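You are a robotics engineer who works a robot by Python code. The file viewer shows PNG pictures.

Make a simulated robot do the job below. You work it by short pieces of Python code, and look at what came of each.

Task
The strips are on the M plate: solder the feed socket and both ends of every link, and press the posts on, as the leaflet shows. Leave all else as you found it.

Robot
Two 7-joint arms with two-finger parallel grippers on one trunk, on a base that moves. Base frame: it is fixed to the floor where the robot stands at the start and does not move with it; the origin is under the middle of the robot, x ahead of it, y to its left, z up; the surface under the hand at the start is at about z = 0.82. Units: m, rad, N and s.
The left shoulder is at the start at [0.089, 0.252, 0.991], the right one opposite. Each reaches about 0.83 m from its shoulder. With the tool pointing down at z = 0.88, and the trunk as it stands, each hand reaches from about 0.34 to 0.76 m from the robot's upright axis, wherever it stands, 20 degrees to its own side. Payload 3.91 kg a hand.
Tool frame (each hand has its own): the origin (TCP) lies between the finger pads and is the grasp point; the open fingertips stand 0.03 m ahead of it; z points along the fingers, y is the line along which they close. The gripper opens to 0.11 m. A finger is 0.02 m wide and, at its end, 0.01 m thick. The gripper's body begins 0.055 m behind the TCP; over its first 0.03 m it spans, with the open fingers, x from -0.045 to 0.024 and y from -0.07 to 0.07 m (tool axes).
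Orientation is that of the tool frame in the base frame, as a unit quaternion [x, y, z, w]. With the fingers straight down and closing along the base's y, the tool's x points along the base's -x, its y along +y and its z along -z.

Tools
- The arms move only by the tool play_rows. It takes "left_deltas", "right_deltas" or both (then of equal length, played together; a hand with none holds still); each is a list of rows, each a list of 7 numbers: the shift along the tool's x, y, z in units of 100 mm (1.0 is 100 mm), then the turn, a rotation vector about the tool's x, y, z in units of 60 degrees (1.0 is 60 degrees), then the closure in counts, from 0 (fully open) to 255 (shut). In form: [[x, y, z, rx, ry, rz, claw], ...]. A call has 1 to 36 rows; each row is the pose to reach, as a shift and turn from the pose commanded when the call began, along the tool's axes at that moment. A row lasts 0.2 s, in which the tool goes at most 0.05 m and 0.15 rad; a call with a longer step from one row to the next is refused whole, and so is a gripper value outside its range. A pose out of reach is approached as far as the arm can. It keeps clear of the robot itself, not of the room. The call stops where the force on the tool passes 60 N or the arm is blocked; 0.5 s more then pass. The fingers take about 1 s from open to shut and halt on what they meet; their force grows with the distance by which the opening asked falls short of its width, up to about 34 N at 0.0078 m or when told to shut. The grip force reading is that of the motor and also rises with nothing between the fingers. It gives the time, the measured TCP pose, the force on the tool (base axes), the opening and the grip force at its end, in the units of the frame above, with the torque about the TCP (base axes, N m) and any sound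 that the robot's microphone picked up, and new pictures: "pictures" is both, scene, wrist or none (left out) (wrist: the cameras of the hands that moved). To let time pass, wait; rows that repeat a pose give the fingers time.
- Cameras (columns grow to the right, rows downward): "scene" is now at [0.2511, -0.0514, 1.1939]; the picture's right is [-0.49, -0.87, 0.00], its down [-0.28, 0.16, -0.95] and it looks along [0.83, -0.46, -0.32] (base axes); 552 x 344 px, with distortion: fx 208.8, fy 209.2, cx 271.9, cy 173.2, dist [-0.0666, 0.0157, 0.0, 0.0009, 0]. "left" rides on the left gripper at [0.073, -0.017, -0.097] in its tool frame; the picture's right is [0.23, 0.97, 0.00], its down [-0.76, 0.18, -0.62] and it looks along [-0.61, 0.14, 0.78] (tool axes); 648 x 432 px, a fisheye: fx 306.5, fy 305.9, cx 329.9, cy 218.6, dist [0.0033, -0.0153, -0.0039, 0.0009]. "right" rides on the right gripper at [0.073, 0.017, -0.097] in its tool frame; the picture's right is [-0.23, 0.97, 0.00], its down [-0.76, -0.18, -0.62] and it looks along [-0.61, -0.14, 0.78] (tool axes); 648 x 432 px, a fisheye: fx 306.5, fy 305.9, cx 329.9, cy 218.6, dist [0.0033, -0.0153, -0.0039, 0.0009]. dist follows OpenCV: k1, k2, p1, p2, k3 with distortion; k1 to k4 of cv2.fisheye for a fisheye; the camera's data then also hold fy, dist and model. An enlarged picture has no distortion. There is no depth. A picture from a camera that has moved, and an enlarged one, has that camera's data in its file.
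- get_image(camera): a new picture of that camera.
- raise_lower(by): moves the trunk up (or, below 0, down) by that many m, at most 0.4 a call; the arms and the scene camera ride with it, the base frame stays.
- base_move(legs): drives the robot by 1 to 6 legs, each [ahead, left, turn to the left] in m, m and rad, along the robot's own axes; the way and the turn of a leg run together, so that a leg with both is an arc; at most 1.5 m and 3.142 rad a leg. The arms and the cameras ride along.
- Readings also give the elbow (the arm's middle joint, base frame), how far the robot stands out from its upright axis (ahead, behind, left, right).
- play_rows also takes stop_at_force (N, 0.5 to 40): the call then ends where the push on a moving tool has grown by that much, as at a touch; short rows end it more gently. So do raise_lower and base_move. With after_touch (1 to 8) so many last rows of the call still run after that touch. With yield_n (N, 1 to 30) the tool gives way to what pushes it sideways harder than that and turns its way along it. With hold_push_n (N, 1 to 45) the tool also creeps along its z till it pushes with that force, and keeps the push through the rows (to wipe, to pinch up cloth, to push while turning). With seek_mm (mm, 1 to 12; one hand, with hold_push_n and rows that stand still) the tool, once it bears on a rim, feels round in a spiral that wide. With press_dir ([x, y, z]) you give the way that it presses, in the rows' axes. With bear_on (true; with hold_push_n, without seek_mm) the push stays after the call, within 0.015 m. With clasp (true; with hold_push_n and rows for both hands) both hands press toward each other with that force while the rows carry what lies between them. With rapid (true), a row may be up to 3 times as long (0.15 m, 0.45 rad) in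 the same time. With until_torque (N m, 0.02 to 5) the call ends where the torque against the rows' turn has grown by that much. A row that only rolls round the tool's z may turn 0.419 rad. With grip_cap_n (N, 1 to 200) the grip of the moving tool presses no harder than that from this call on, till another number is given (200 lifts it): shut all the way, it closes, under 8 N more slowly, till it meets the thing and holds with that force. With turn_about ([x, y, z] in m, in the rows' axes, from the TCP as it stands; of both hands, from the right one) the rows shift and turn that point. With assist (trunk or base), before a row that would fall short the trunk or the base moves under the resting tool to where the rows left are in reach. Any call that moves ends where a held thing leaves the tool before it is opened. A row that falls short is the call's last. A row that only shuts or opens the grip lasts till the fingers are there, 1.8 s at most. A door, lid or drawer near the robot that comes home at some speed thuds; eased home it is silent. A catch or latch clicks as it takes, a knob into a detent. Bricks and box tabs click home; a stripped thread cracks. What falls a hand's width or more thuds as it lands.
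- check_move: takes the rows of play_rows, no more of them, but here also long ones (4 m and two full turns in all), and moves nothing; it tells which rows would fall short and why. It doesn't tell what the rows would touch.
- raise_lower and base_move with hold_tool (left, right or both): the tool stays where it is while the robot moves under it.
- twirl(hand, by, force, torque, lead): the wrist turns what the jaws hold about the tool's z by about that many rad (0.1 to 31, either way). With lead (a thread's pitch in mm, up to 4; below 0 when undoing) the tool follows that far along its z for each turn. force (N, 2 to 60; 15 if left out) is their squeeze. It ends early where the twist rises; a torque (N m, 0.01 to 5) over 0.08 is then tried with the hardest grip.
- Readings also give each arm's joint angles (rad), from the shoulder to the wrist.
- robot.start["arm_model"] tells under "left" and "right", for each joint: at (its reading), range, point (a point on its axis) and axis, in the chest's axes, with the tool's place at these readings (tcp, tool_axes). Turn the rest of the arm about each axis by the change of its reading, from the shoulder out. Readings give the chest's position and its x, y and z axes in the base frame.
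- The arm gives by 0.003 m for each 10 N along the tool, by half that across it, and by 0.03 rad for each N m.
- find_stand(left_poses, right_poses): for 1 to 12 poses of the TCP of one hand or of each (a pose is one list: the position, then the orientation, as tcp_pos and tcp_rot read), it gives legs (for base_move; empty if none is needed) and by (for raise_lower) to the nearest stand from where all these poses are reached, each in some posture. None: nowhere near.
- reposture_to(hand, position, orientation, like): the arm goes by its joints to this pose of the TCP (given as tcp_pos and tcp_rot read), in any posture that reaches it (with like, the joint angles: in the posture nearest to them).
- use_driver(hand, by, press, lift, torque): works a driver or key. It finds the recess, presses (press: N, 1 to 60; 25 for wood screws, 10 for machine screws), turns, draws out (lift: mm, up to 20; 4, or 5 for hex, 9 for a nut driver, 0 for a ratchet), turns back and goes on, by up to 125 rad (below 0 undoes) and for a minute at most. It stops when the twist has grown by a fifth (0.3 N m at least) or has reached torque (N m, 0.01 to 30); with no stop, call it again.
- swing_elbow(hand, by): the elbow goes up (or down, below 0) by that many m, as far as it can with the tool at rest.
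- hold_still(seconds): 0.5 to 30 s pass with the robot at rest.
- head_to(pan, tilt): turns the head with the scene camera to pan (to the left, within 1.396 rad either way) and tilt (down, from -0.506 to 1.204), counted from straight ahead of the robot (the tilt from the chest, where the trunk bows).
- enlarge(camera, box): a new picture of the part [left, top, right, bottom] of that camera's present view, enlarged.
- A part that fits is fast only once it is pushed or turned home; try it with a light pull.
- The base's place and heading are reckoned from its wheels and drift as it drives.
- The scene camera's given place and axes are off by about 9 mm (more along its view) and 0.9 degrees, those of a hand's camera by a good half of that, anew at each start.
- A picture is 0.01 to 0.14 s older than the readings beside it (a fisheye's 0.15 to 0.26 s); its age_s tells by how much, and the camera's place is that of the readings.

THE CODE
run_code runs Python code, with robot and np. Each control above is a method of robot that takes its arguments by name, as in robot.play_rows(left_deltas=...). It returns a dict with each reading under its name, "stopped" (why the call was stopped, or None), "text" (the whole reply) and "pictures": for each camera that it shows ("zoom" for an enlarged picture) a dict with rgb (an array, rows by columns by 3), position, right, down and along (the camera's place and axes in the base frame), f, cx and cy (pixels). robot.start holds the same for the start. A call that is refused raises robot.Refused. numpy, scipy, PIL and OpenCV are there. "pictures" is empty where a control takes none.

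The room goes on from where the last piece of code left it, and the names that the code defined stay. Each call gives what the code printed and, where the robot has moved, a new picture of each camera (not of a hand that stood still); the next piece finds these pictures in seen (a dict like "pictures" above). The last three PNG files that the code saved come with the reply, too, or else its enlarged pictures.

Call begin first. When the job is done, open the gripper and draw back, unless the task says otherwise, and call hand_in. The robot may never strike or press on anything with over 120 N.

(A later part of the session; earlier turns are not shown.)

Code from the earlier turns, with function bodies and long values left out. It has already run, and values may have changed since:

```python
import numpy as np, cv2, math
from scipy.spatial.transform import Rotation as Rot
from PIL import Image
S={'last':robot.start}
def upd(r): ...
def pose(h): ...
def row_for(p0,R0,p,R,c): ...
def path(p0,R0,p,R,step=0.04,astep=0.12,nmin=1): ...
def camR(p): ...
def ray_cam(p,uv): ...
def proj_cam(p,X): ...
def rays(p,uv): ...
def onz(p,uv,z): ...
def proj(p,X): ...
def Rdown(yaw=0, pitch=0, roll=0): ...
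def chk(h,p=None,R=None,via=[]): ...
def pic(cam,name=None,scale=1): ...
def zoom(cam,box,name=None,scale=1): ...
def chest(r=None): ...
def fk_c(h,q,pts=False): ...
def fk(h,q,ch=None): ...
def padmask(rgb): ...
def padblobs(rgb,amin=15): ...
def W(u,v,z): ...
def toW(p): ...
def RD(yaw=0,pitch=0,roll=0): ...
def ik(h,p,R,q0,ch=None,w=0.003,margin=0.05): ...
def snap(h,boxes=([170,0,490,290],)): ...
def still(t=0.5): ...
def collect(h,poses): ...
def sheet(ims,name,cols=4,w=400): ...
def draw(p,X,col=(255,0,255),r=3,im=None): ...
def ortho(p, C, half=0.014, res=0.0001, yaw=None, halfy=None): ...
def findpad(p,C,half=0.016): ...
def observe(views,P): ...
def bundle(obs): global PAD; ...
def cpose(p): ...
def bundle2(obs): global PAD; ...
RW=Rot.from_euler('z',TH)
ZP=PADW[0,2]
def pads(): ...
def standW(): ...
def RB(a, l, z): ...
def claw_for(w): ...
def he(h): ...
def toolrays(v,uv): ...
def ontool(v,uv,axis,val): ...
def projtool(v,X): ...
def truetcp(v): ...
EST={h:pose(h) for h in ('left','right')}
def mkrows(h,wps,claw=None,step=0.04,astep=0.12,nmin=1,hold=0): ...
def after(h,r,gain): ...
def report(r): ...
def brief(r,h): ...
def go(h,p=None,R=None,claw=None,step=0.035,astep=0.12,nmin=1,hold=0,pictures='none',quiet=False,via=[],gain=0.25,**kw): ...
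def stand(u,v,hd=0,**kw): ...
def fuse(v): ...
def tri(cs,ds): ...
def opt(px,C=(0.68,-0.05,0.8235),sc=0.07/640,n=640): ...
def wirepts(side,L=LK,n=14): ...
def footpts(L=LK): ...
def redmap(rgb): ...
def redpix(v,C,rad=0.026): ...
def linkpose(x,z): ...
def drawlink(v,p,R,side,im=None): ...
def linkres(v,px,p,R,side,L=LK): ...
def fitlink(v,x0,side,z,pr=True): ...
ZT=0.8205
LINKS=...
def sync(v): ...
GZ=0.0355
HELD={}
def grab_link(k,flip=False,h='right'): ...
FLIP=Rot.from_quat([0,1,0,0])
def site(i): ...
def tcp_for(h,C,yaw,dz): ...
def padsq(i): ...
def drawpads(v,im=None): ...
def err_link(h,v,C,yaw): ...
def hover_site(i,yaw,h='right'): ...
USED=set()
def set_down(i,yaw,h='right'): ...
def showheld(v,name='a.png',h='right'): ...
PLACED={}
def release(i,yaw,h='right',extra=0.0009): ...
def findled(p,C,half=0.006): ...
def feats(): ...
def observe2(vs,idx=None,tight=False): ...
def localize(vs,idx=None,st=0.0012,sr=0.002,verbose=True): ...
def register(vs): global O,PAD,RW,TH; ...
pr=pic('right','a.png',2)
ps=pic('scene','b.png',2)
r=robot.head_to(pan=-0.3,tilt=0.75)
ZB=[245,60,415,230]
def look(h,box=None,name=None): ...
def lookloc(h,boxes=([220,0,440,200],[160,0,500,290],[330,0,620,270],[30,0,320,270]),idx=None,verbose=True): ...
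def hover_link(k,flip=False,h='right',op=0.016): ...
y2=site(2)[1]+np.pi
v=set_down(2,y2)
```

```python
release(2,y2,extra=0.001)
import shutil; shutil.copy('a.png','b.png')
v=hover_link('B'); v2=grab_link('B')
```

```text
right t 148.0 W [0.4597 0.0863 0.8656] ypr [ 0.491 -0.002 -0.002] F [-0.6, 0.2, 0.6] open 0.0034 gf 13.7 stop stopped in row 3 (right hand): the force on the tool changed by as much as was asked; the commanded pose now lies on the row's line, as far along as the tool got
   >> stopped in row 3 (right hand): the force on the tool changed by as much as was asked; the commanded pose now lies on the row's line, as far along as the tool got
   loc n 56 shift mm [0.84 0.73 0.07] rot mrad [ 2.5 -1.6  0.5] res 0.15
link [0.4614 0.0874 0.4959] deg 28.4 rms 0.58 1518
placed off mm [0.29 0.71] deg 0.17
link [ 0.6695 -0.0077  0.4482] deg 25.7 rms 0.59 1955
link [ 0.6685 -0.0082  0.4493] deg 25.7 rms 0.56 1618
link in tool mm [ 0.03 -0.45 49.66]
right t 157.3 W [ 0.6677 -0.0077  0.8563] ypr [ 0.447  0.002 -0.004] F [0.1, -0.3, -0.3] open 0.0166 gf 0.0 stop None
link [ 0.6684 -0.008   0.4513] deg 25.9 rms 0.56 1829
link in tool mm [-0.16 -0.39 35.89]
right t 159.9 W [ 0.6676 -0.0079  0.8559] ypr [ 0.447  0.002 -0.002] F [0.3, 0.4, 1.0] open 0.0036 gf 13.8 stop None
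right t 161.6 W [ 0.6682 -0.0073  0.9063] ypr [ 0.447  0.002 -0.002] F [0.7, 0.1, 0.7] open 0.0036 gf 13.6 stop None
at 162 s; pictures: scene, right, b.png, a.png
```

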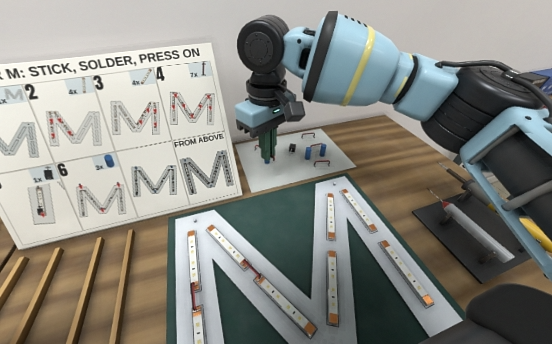

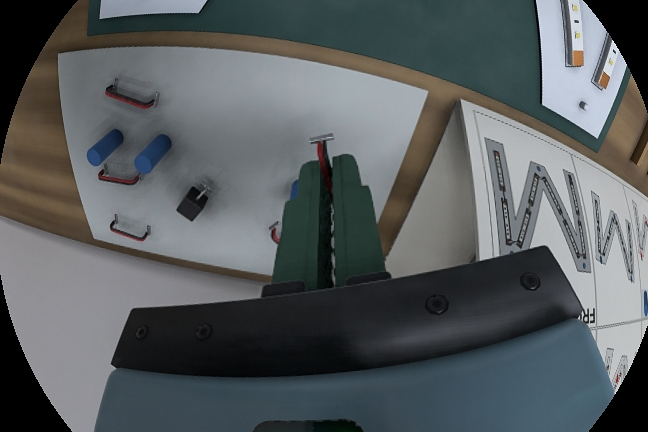

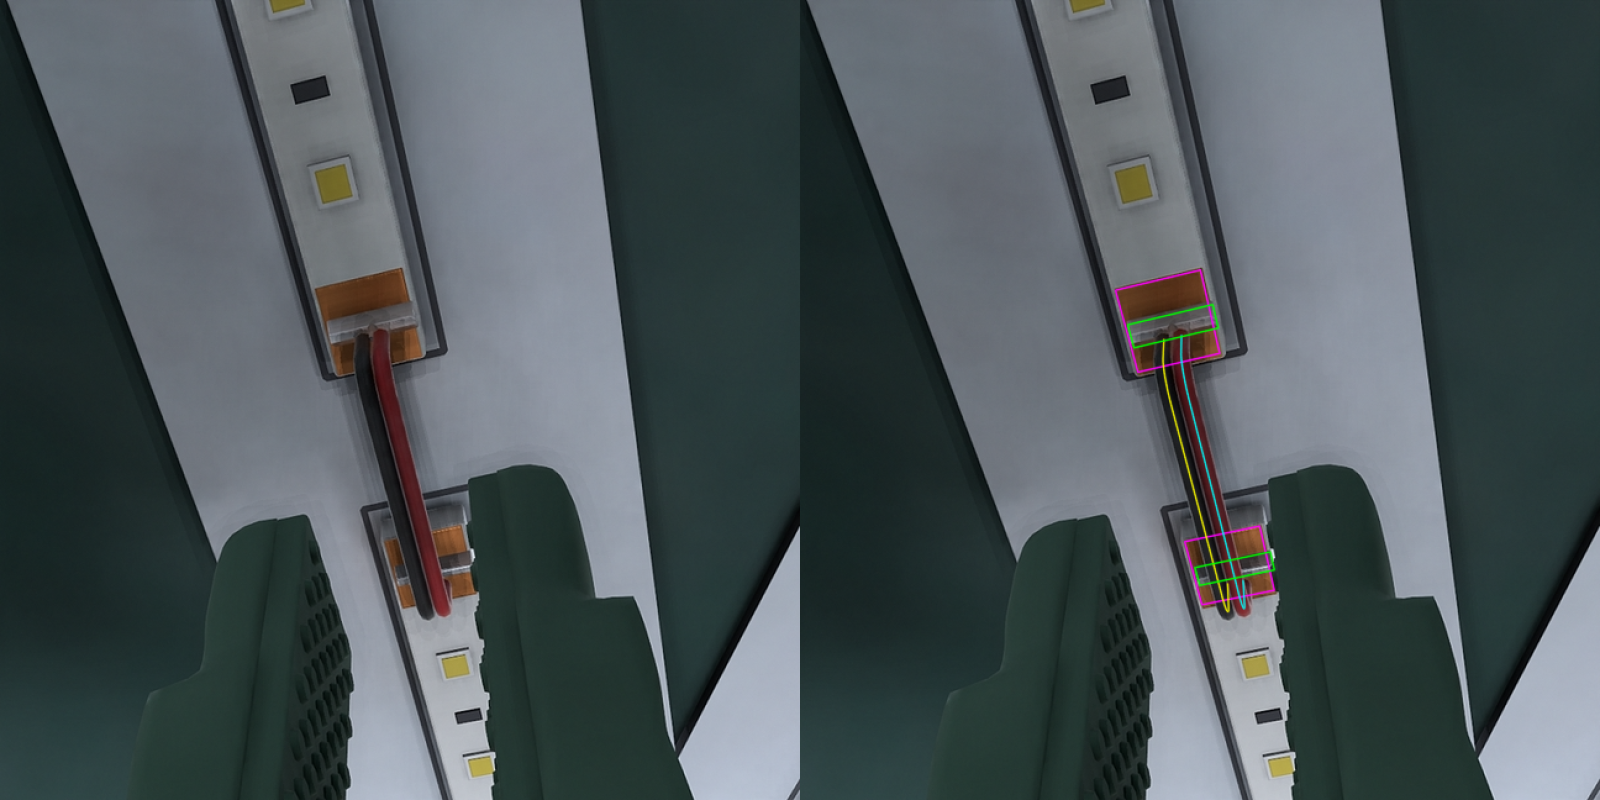

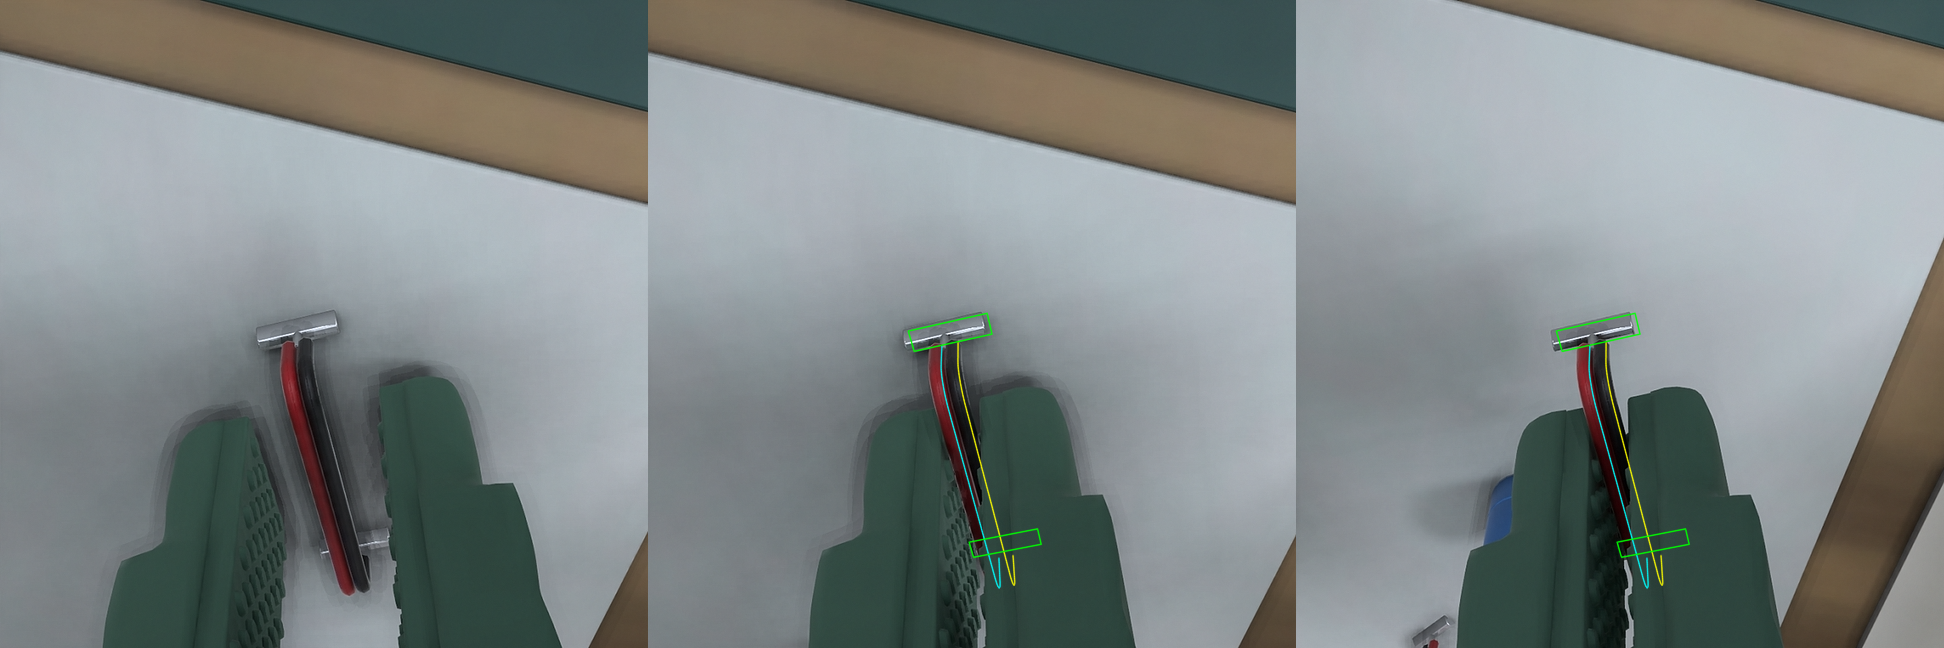

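```python
HELD['right']['rel'][:2]+=[0.0002,-0.0005]
y4=site(4)[1]; print(np.degrees(y4))
v=hover_site(4,y4); v=set_down(4,y4); showheld(v,'b.png')
e,er=err_link('right',v,site(4)[0],y4)
if np.hypot(e[0],e[1])<1.0: release(4,y4,extra=0.001)
```

```text
-28.236272386132992
every row is in reach
right t 164.7 W [ 0.4605 -0.0521  0.8901] ypr [-0.498  0.004  0.006] F [0.1, 0.0, -0.1] open 0.0036 gf 13.6 stop None
   loc n 48 shift mm [1.58 0.82 0.62] rot mrad [0.3 0.4 1. ] res 0.16
   link off by mm [ 1.65  2.96 25.43] rot mrad [ 4.5 -5.4 -3.2]
   loc n 40 shift mm [1.1  0.01 0.64] rot mrad [ 1.1 -1.1  0.1] res 0.16
   link off by mm [-0.37 -0.    4.04] rot mrad [-1.5  5.8 -3.1]
right t 167.4 W [ 0.4598 -0.0568  0.8647] ypr [-0.487  0.005 -0.002] F [0.4, 0.3, -0.2] open 0.0036 gf 13.2 stop None
   loc n 40 shift mm [1.5  0.51 0.21] rot mrad [0.1 0.6 0. ] res 0.16
   link off by mm [-0.22 -0.71 -0.03] rot mrad [-1.7 -0.8  6. ]
   F [0.2, 0.1, 0.1]
   link off by mm [-0.22 -0.71 -0.03] rot mrad [-1.7 -0.8  6. ]
right t 169.0 W [ 0.459  -0.055   0.8655] ypr [-0.487  0.003 -0.001] F [0.6, -0.2, 0.2] open 0.0036 gf 13.8 stop stopped in row 3 (right hand): the force on the tool changed by as much as was asked; the commanded pose now lies on the row's line, as far along as the tool got
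   >> stopped in row 3 (right hand): the force on the tool changed by as much as was asked; the commanded pose now lies on the row's line, as far along as the tool got
   loc n 49 shift mm [1.91 0.17 0.02] rot mrad [2.1 1.3 0.6] res 0.16
link [ 0.461  -0.055  -0.4856] deg -27.8 rms 0.58 2991
placed off mm [-0.07 -0.74] deg 0.41
at 173 s; pictures: scene, right, b.png, a.png
```

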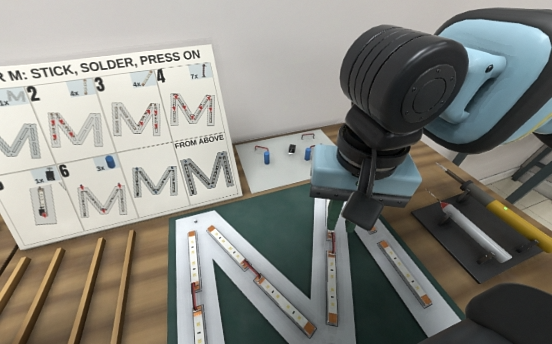

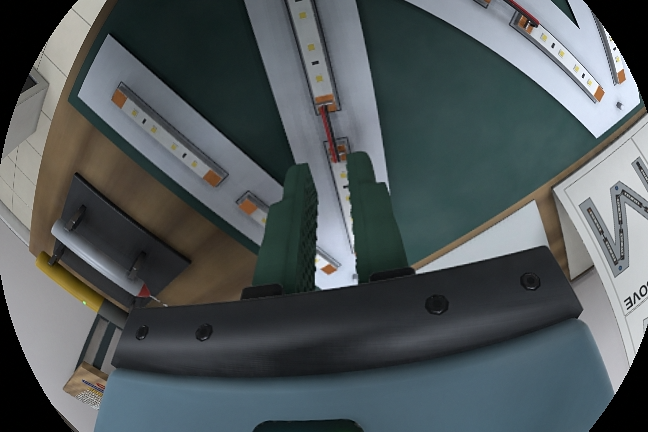

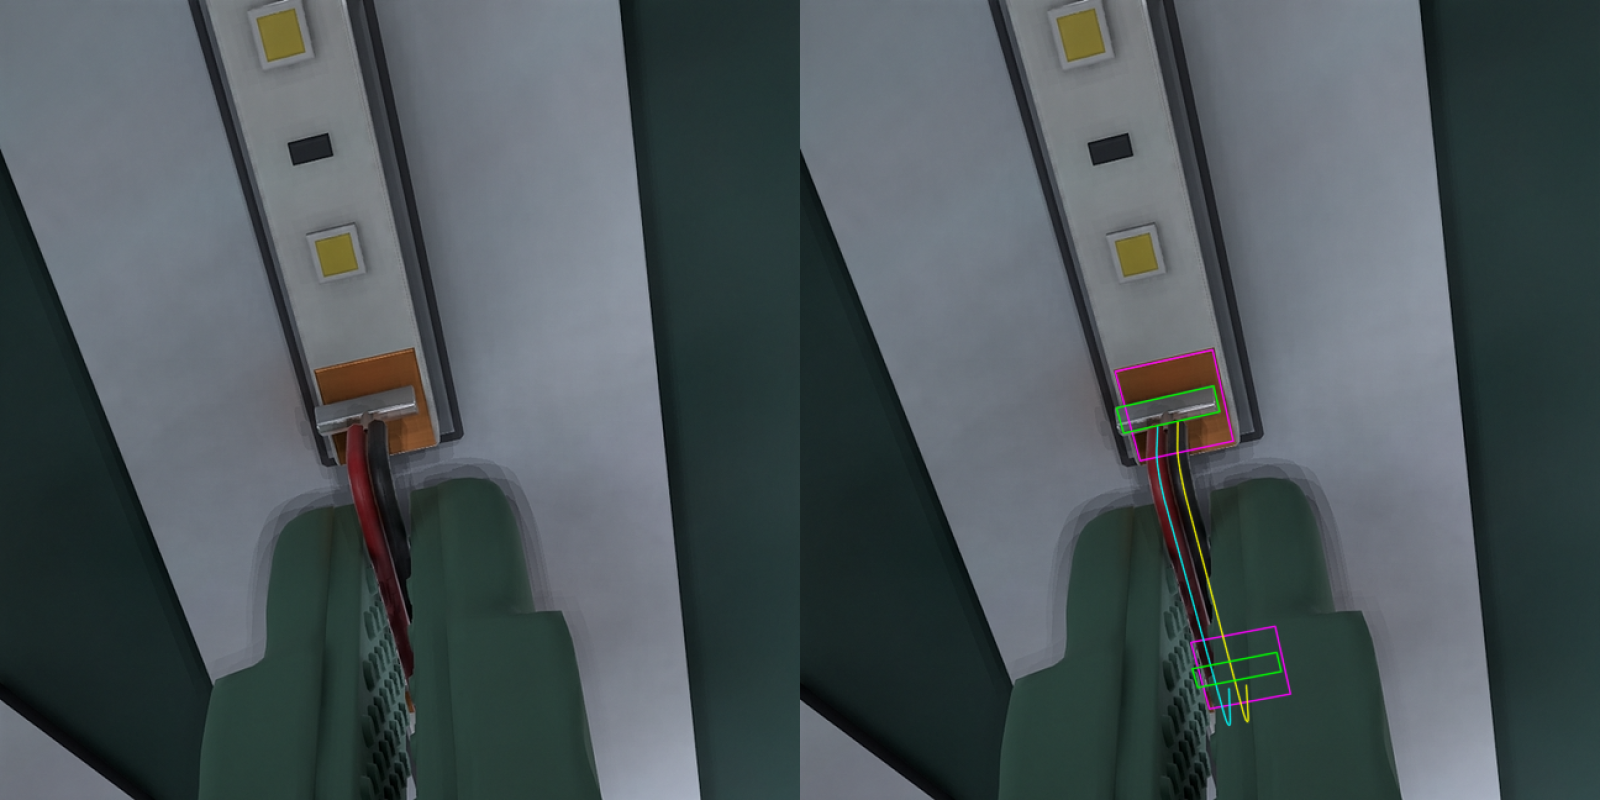

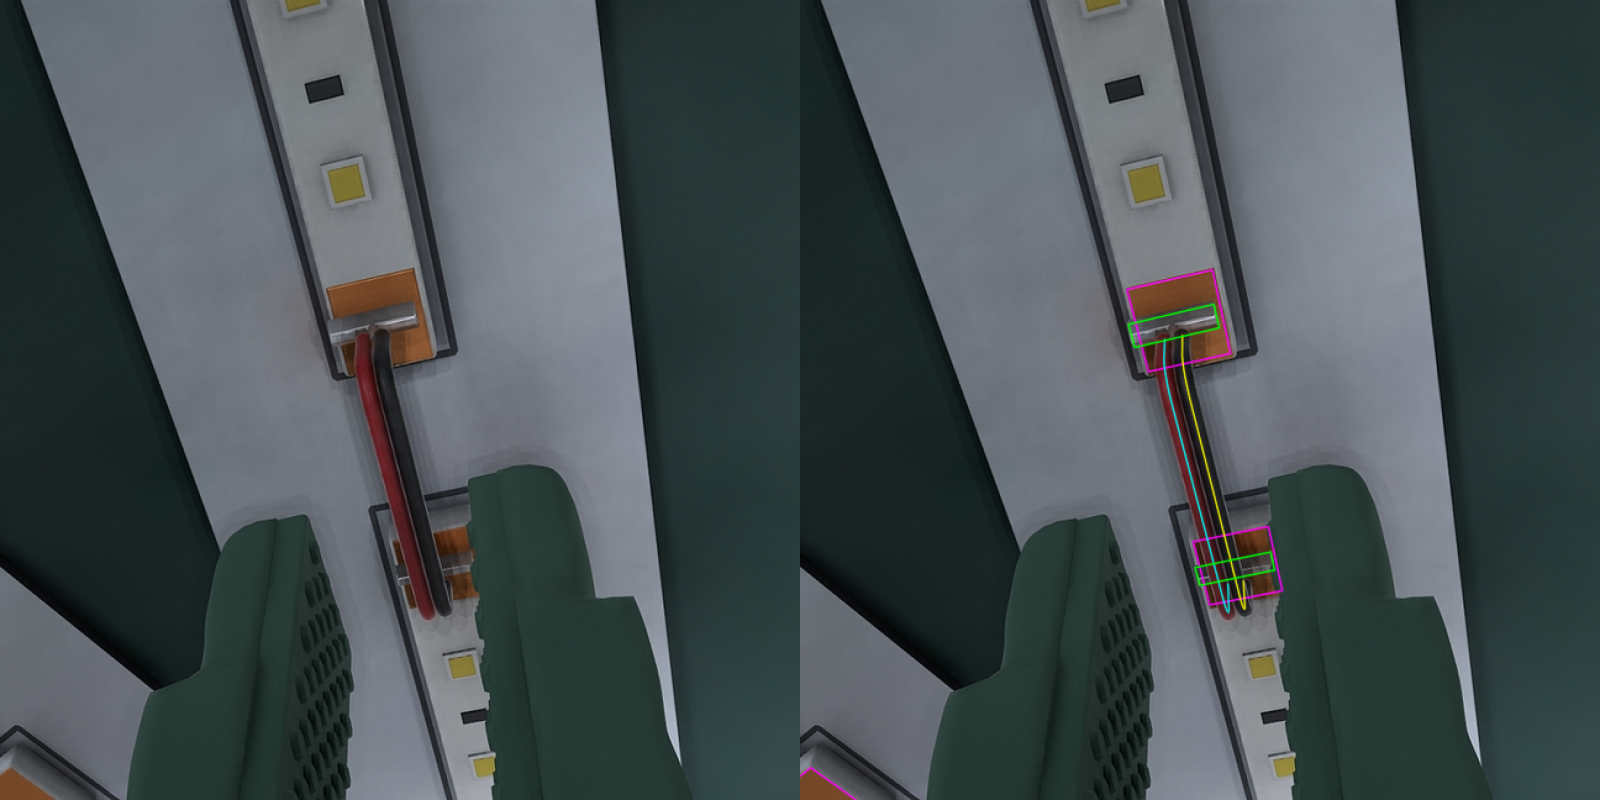

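```python
def set_down(i,yaw,h='right',C=None):
    if C is None: C,_=site(i)
    idx=[j for j in range(16) if j not in USED and j not in (2*i+1,2*i+2)]
    for it,dz in enumerate((0.0012,0.0008,0.0005)):
        R=EST[h][1]; p=W(C[0],C[1],C[2]+dz)-R.apply(HELD[h]['rel'])
        r=go(h,p,R,gain=0,step=0.002,stop_at_force=2.5,hold=1,quiet=True)
        v,vs=lookloc(h,idx=idx,verbose=False); sync(v); e,er=err_link(h,v,C,yaw)
        if np.hypot(e[0],e[1])<0.45: break
    S['dz']=e[2]/1000
    return v
def err_link(h,v,C,yaw):
    pt,Rt=truetcp(v); pl=pt+Rt.apply(HELD[h]['rel']); e=(toW(pl)-C)*1000; er=(Rt*(RD(yaw)*HELD[h].get('Rrel',Rot.identity())).inv()).as_rotvec()
    print('   link off by mm',e.round(2),'rot mrad',(RW.inv().apply(er)*1000).round(1)); return e,er
def tcp_for(h,C,yaw,dz):
    R=RD(yaw)*HELD[h].get('Rrel',Rot.identity()); return W(C[0],C[1],C[2]+dz)-R.apply(HELD[h]['rel']),R
def heldlink(h,v):
    pt,Rt=truetcp(v); return pt+Rt.apply(HELD[h]['rel']),Rt*HELD[h].get('Rrel',Rot.identity()).inv()*FLIP
def showheld(v,name='a.png',h='right'):
    im=drawlink(v,*heldlink(h,v),HELD[h]['side'],drawpads(v)); sheet([v['rgb'],im],name,2,700)
def hover_site(i,yaw,h='right',mid=None):
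    C,_=site(i); e=toW(EST[h][0]); p,R=tcp_for(h,C,yaw,0.025); pw=toW(p)
    via=[(W(e[0],e[1],max(e[2],0.92)),None)]+(mid or [])+[(W(pw[0],pw[1],0.92),R)]
    c=chk(h,*tcp_for(h,C,yaw,0),via)
    if 'every' not in c: raise Exception(c)
    go(h,p,R,via=via,hold=1,quiet=True)
    idx=[j for j in range(16) if j not in USED]
    v,vs=lookloc(h,idx=idx); sync(v); err_link(h,v,C,yaw)
    go(h,*tcp_for(h,C,yaw,0.004),gain=0,step=0.012,quiet=True)
    v,vs=lookloc(h,idx=[j for j in idx if j not in (2*i+1,2*i+2)]); sync(v); e,er=err_link(h,v,C,yaw)
    return v
v=hover_link('G'); v2=grab_link('G')
```

```text
link [ 0.6592 -0.1434  1.3118] deg 75.2 rms 0.6 2019
link [ 0.658  -0.1427  1.311 ] deg 75.1 rms 0.58 1671
link in tool mm [-0.29 -0.13 49.06]
right t 179.8 W [ 0.6589 -0.1433  0.8573] ypr [ 1.311 -0.002  0.001] F [0.6, 0.5, -0.2] open 0.0169 gf 0.0 stop None
link [ 0.6585 -0.1426  1.3093] deg 75.0 rms 0.59 1907
link in tool mm [-0.04 -0.39 36.3 ]
right t 182.0 W [ 0.6588 -0.1434  0.8573] ypr [ 1.311 -0.003 -0.005] F [-0.5, -0.2, -0.2] open 0.0037 gf 14.9 stop None
right t 183.7 W [ 0.6586 -0.1432  0.9068] ypr [ 1.311 -0.003 -0.005] F [0.2, 0.8, -0.3] open 0.0037 gf 15.2 stop None
at 184 s; pictures: scene, right, a.png
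```

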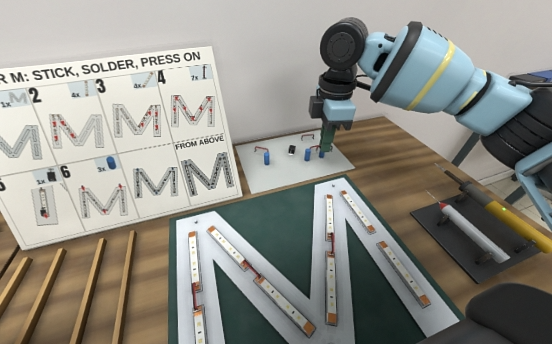

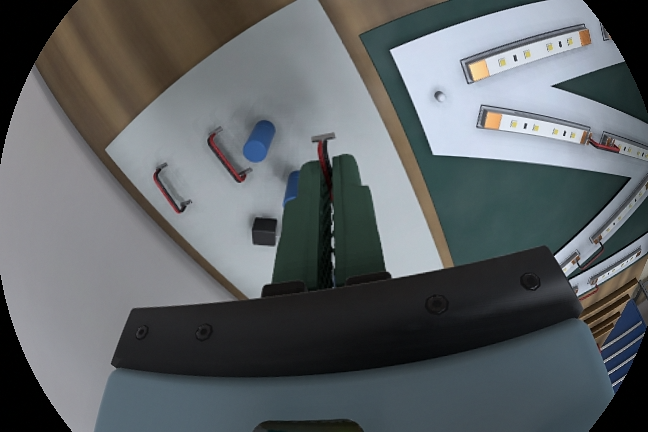

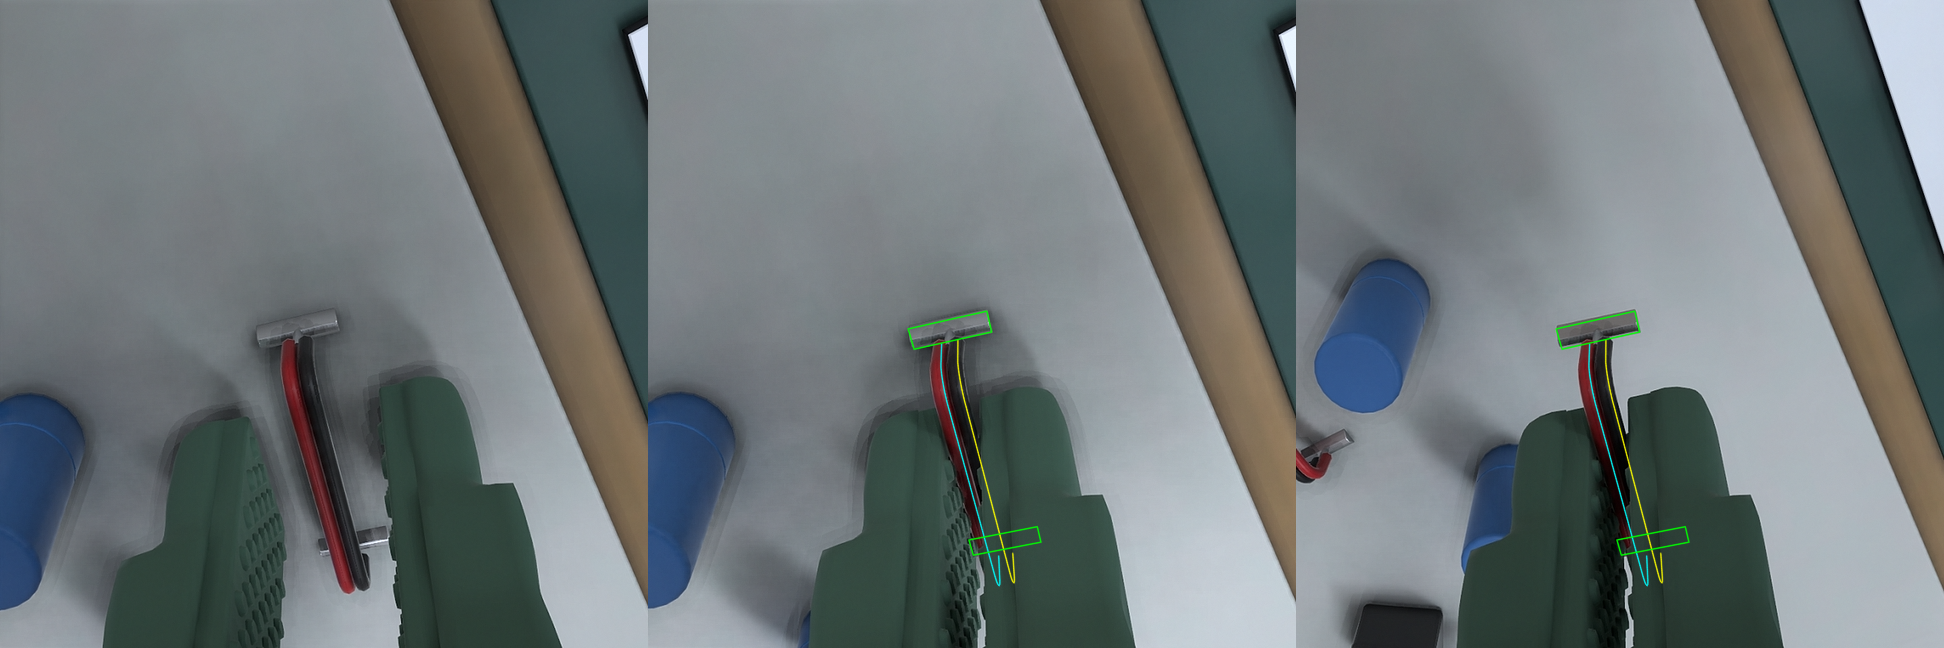

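```python
HELD['right']['rel'][:2]+=[0.0001,-0.0001]
def release(i,yaw,h='right',op=0.017):
    C,_=site(i)
    r=go(h,EST[h][0]-[0,0,max(S['dz'],0)+0.0005],gain=0,step=0.001,stop_at_force=2.0,hold=2,quiet=True)
    go(h,claw=claw_for(op),hold=3,gain=0,quiet=True)
    go(h,EST[h][0]+[0,0,0.025],step=0.008,gain=0,quiet=True)
    USED.update((2*i+1,2*i+2))
    v,vs=lookloc(h,idx=[j for j in range(16) if j not in USED]); sync(v)
    sd=HELD[h]['side']; x=fitlink(v,np.array([C[0],C[1],yaw]),sd,ZP); PLACED[i]=(x,sd)
    print('placed off mm',((x[:2]-C[:2])*1000).round(2),'deg',np.degrees(x[2]-yaw).round(2))
    sheet([v['rgb'],drawlink(v,*linkpose(x,ZP),sd,drawpads(v))],'a.png',2,700)
    go(h,EST[h][0]+[0,0,0.03],step=0.02,quiet=True)
def place(i,yaw,**kw):
    v=hover_site(i,yaw,**kw); v=set_down(i,yaw); showheld(v,'b.png')
    e,er=err_link('right',v,site(i)[0],yaw)
    if np.hypot(e[0],e[1])<0.8: release(i,yaw)
def brief(r,h):
    p,R=pose(h); e=(RW.inv()*R*Rot.from_quat([0,1,0,0]).inv()).as_euler('ZYX')
    print(h,'t',r.get('t'),'W',toW(p),'ypr',(e*[1,-1,1]).round(3),'F',r[h+'_ft_force'],'open',r[h+'_opening'],'gf',r[h+'_grasp_force'],'STOP' if r['stopped'] else '')
place(5,site(5)[1])
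```

```text
loc n 39 shift mm [ 1.62 -0.02  0.2 ] rot mrad [ 1.1 -0.7  2.2] res 0.12
   link off by mm [ 1.09  0.86 25.28] rot mrad [ 2.2 -5.1  6.2]
   loc n 32 shift mm [0.2  0.94 0.82] rot mrad [ 0.3 -0.9  1.6] res 0.09
   link off by mm [-0.54  0.3   4.21] rot mrad [ 4.2  3.4 -3. ]
   link off by mm [0.54 0.   1.18] rot mrad [ 4.1  3.4 -2.8]
   link off by mm [ 0.55 -0.03  1.23] rot mrad [ 4.1  3.3 -3. ]
   link off by mm [-0.69 -0.73  0.23] rot mrad [ 3.9  3.4 -3. ]
   link off by mm [-0.69 -0.73  0.23] rot mrad [ 3.9  3.4 -3. ]
at 195 s; pictures: scene, right, b.png
```

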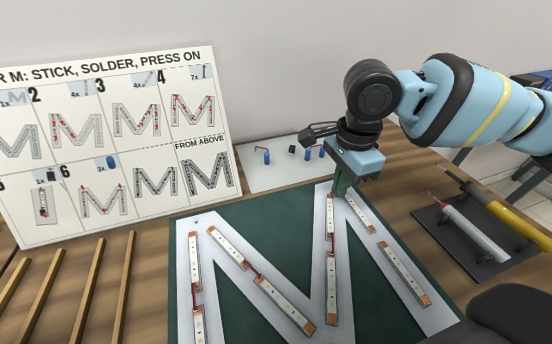

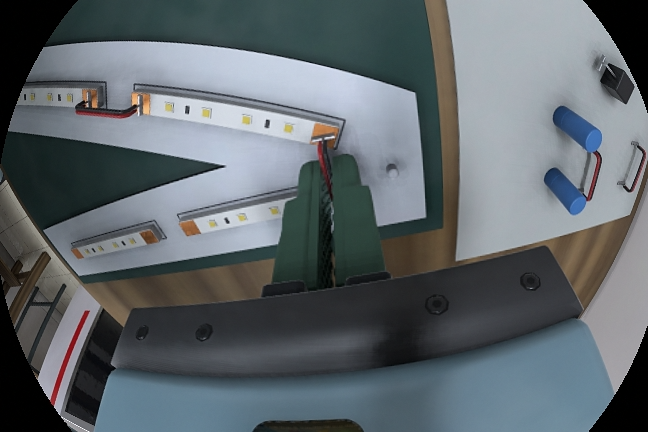

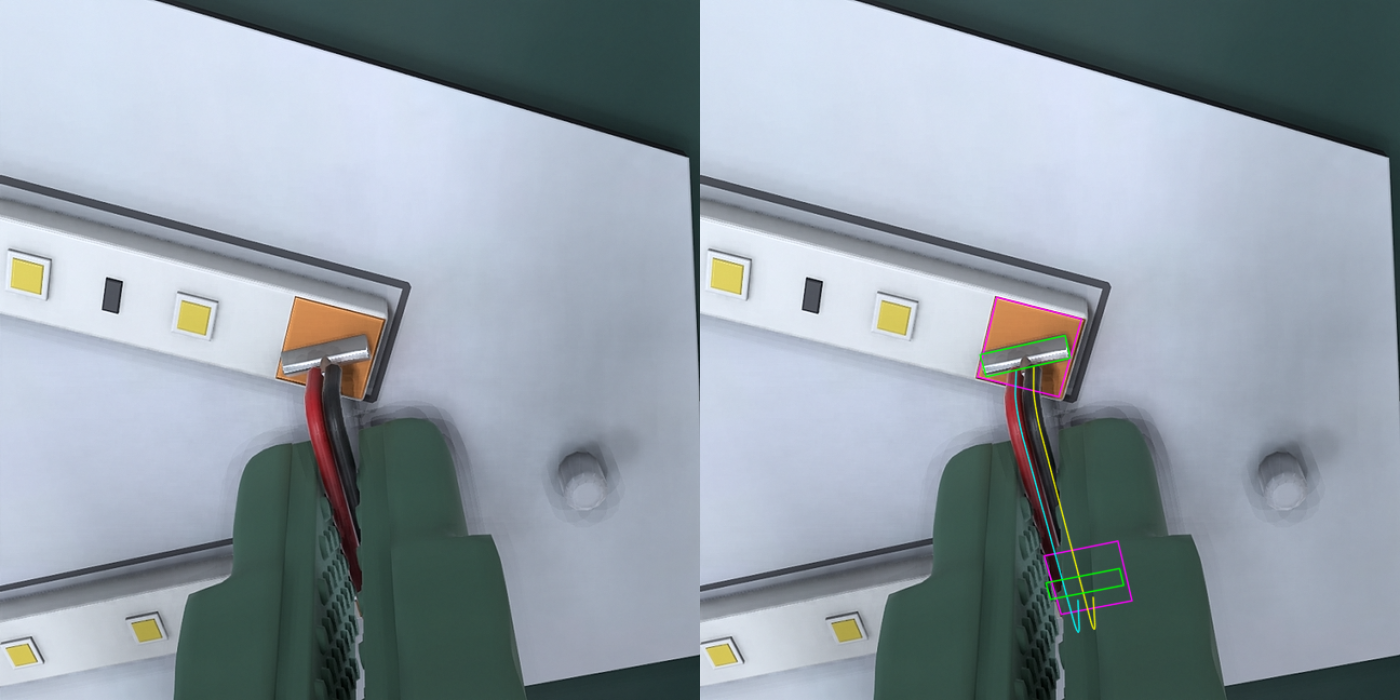

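```python
def set_down(i,yaw,h='right',C=None,first=True,tol=0.45):
    if C is None: C,_=site(i)
    idx=[j for j in range(16) if j not in USED and j not in (2*i+1,2*i+2)]
    for it in range(4):
        R=EST[h][1]; p=W(C[0],C[1],C[2]+0.0009)-R.apply(HELD[h]['rel'])
        via=[] if (it==0 and first) else [(EST[h][0]+[0,0,0.003],R),(p+[0,0,0.003],R)]
        r=go(h,p,R,gain=0,step=0.003,stop_at_force=2.5,hold=1,quiet=True,via=via)
        v,vs=lookloc(h,idx=idx,verbose=False); sync(v); e,er=err_link(h,v,C,yaw)
        if np.hypot(e[0],e[1])<tol: break
    S['dz']=e[2]/1000
    return v
y5=site(5)[1]
v=set_down(5,y5,first=False); showheld(v,'b.png')
e,er=err_link('right',v,site(5)[0],y5)
if np.hypot(e[0],e[1])<0.8: release(5,y5)
```

```text
link off by mm [0.74 0.74 0.89] rot mrad [ 4.1  3.5 -2.9]
   link off by mm [ 0.54 -0.38  1.09] rot mrad [ 3.9  3.4 -2.9]
   link off by mm [-0.59  0.    0.52] rot mrad [ 4.   3.5 -2.9]
   link off by mm [-0.52 -0.15  0.99] rot mrad [ 4.   3.4 -2.8]
   link off by mm [-0.52 -0.15  0.99] rot mrad [ 4.   3.4 -2.8]
   loc n 38 shift mm [1.63 0.42 0.08] rot mrad [ 1.2 -0.6  0.6] res 0.12
link [ 0.5583 -0.1252 -1.5758] deg -90.3 rms 0.59 1553
placed off mm [-0.61 -0.45] deg -0.2
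at 208 s; pictures: scene, right, b.png, a.png
```

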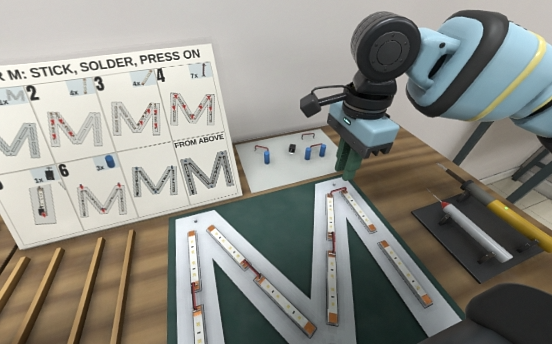

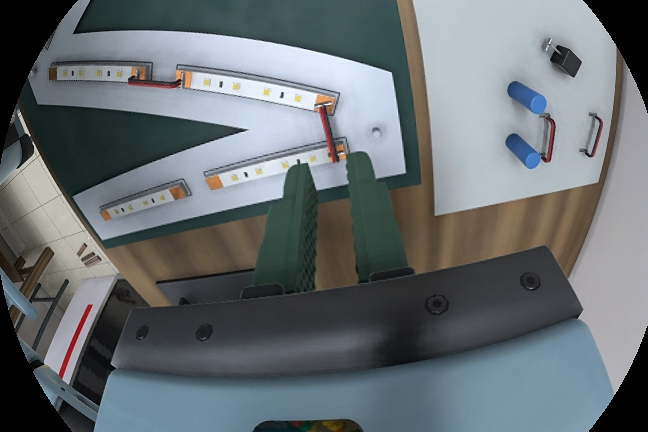

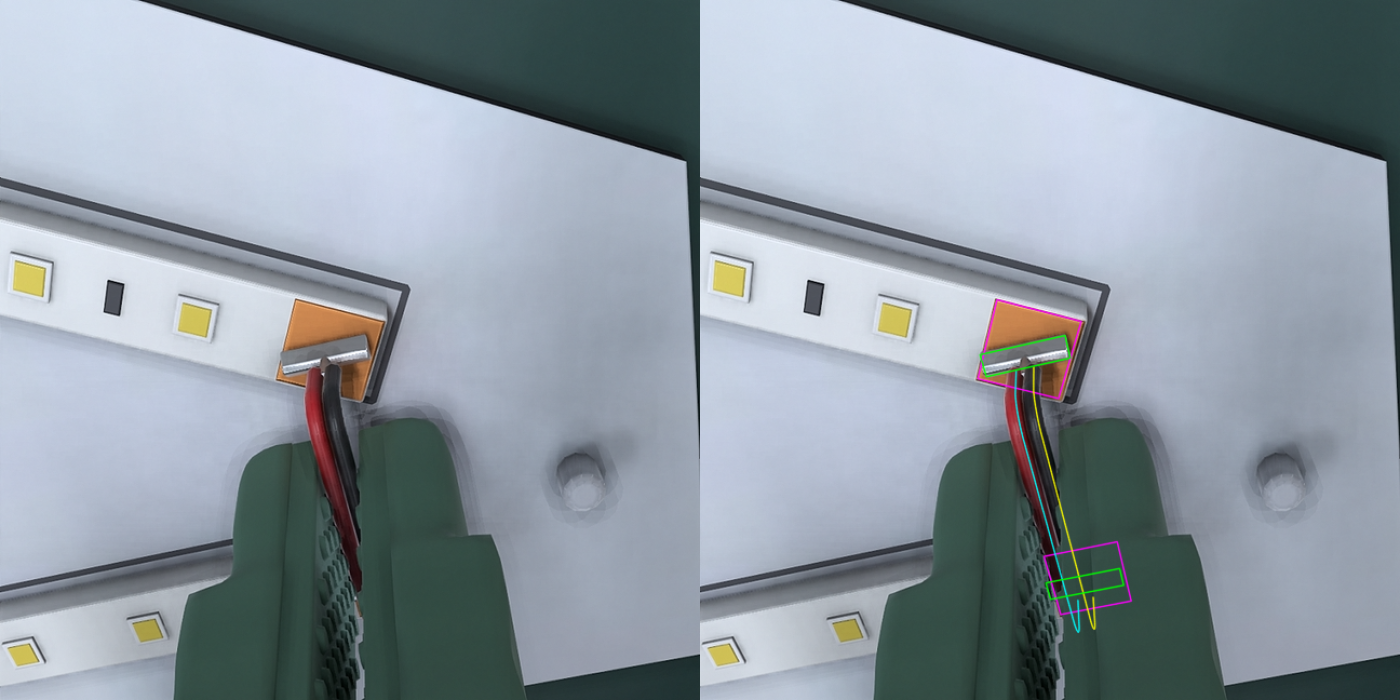

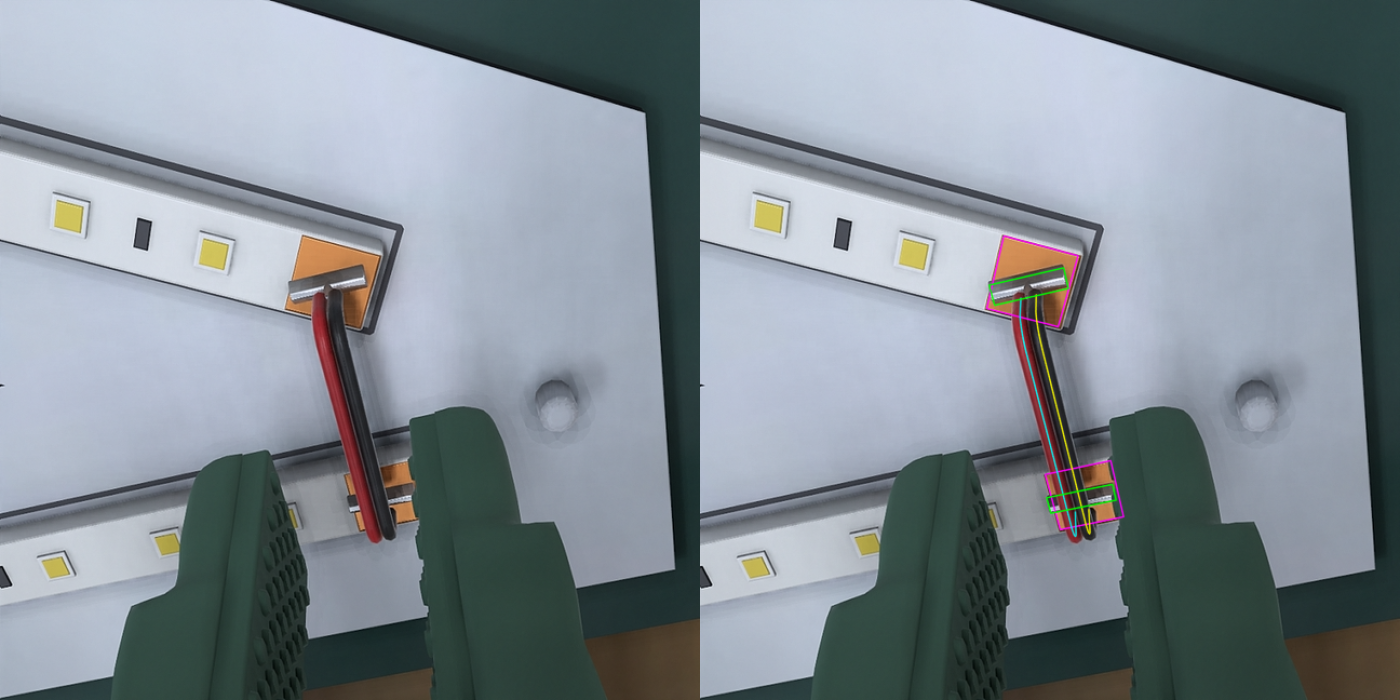

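```python
go('right',W(0.62,-0.14,0.925),RD(0.3),quiet=True)
v=hover_link('F',op=0.011)
Image.fromarray(v['rgb']).save('b.png')
ps=pic('scene'); u=proj(ps,W(0.72,-0.16,0.85))[0]; z=zoom('scene',[u[0]-44,u[1]-28,u[0]+44,u[1]+28],'c.png',2)
```

```text
link [ 0.7256 -0.1635  1.5543] deg 89.1 rms 0.63 1895
link [ 0.7251 -0.1629  1.5516] deg 88.9 rms 0.61 1629
link in tool mm [ 0.07  0.43 49.32]
at 217 s; pictures: scene, right, b.png, c.png
```

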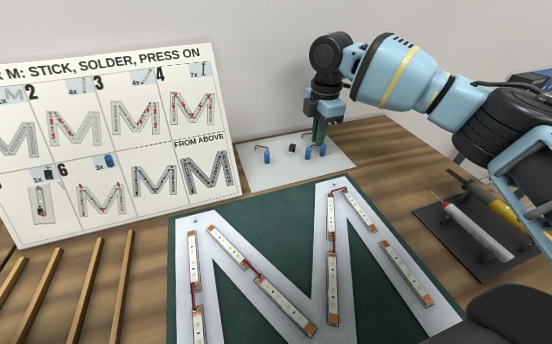

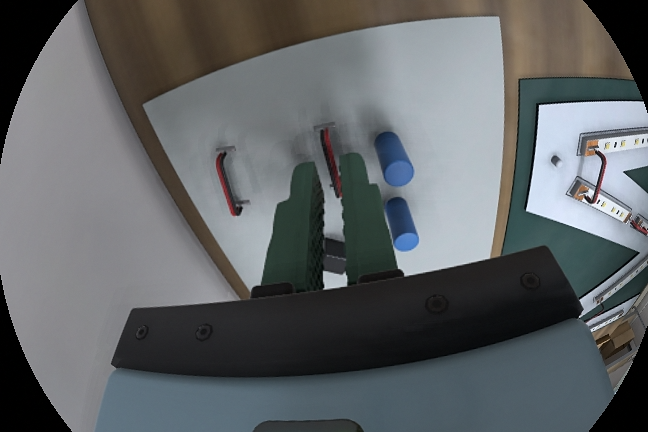

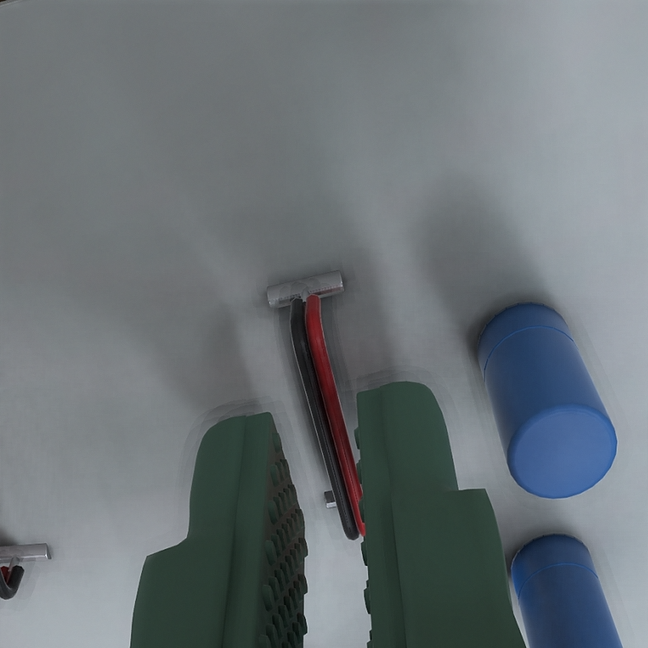

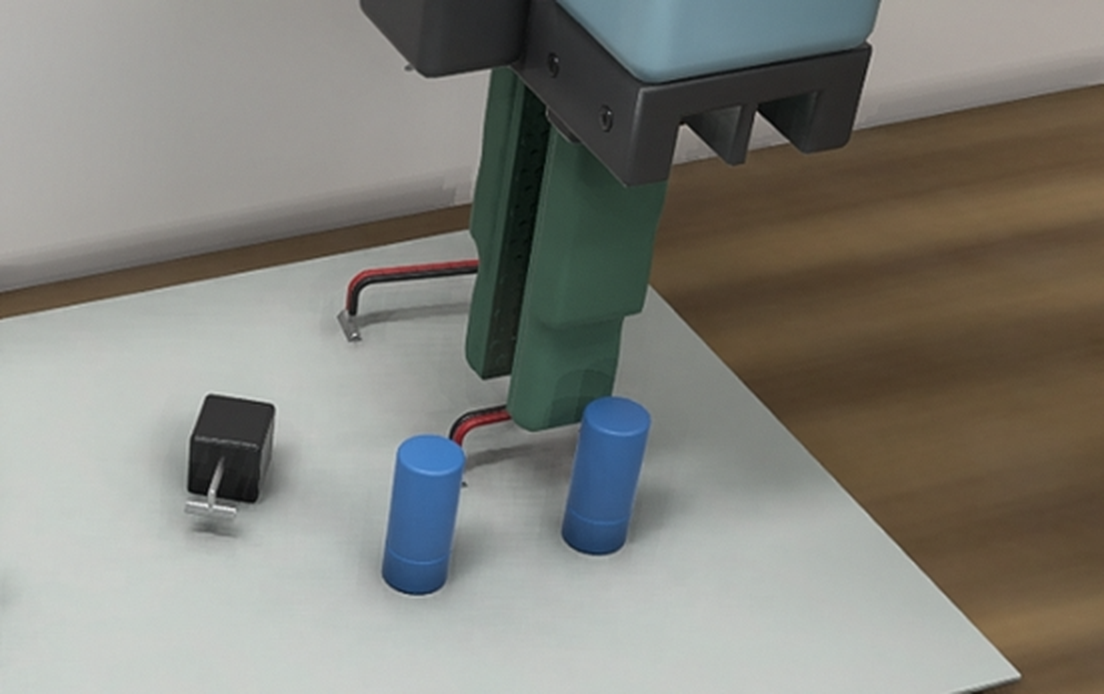

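```python
st=ontool(v,[[487,489],[457,489]],0,0.01); print(st)
pt,Rt=truetcp(v); pp=Rt.inv().apply(onz(v,[[562,450]],0.8515)[0]-pt); print('post in tool',pp, 'edge',Rt.inv().apply(onz(v,[[508,458]],0.8515)[0]-pt))
if pp[1]-0.0068-st[0,1]>0.002: v2=grab_link('F')
```

```text
[[0.01   0.0195 0.0017]
 [0.01   0.0162 0.0029]]
post in tool [0.0025 0.0301 0.0183] edge [0.0029 0.0234 0.0183]
right t 217.6 W [ 0.726  -0.1633  0.8582] ypr [ 1.555 -0.004  0.001] F [-0.1, -0.2, 0.8] open 0.0103 gf 0.1 
link [ 0.7261 -0.1629  1.5512] deg 88.9 rms 0.66 2150
link in tool mm [ 0.07 -0.42 36.42]
right t 219.7 W [ 0.7257 -0.1635  0.8584] ypr [ 1.548  0.005 -0.004] F [0.4, -0.3, -0.4] open 0.0037 gf 13.3 
right t 221.5 W [ 0.7247 -0.1625  0.9077] ypr [ 1.548  0.006 -0.002] F [0.0, 0.3, -0.3] open 0.0037 gf 13.5
at 222 s; pictures: scene, right, a.png
```

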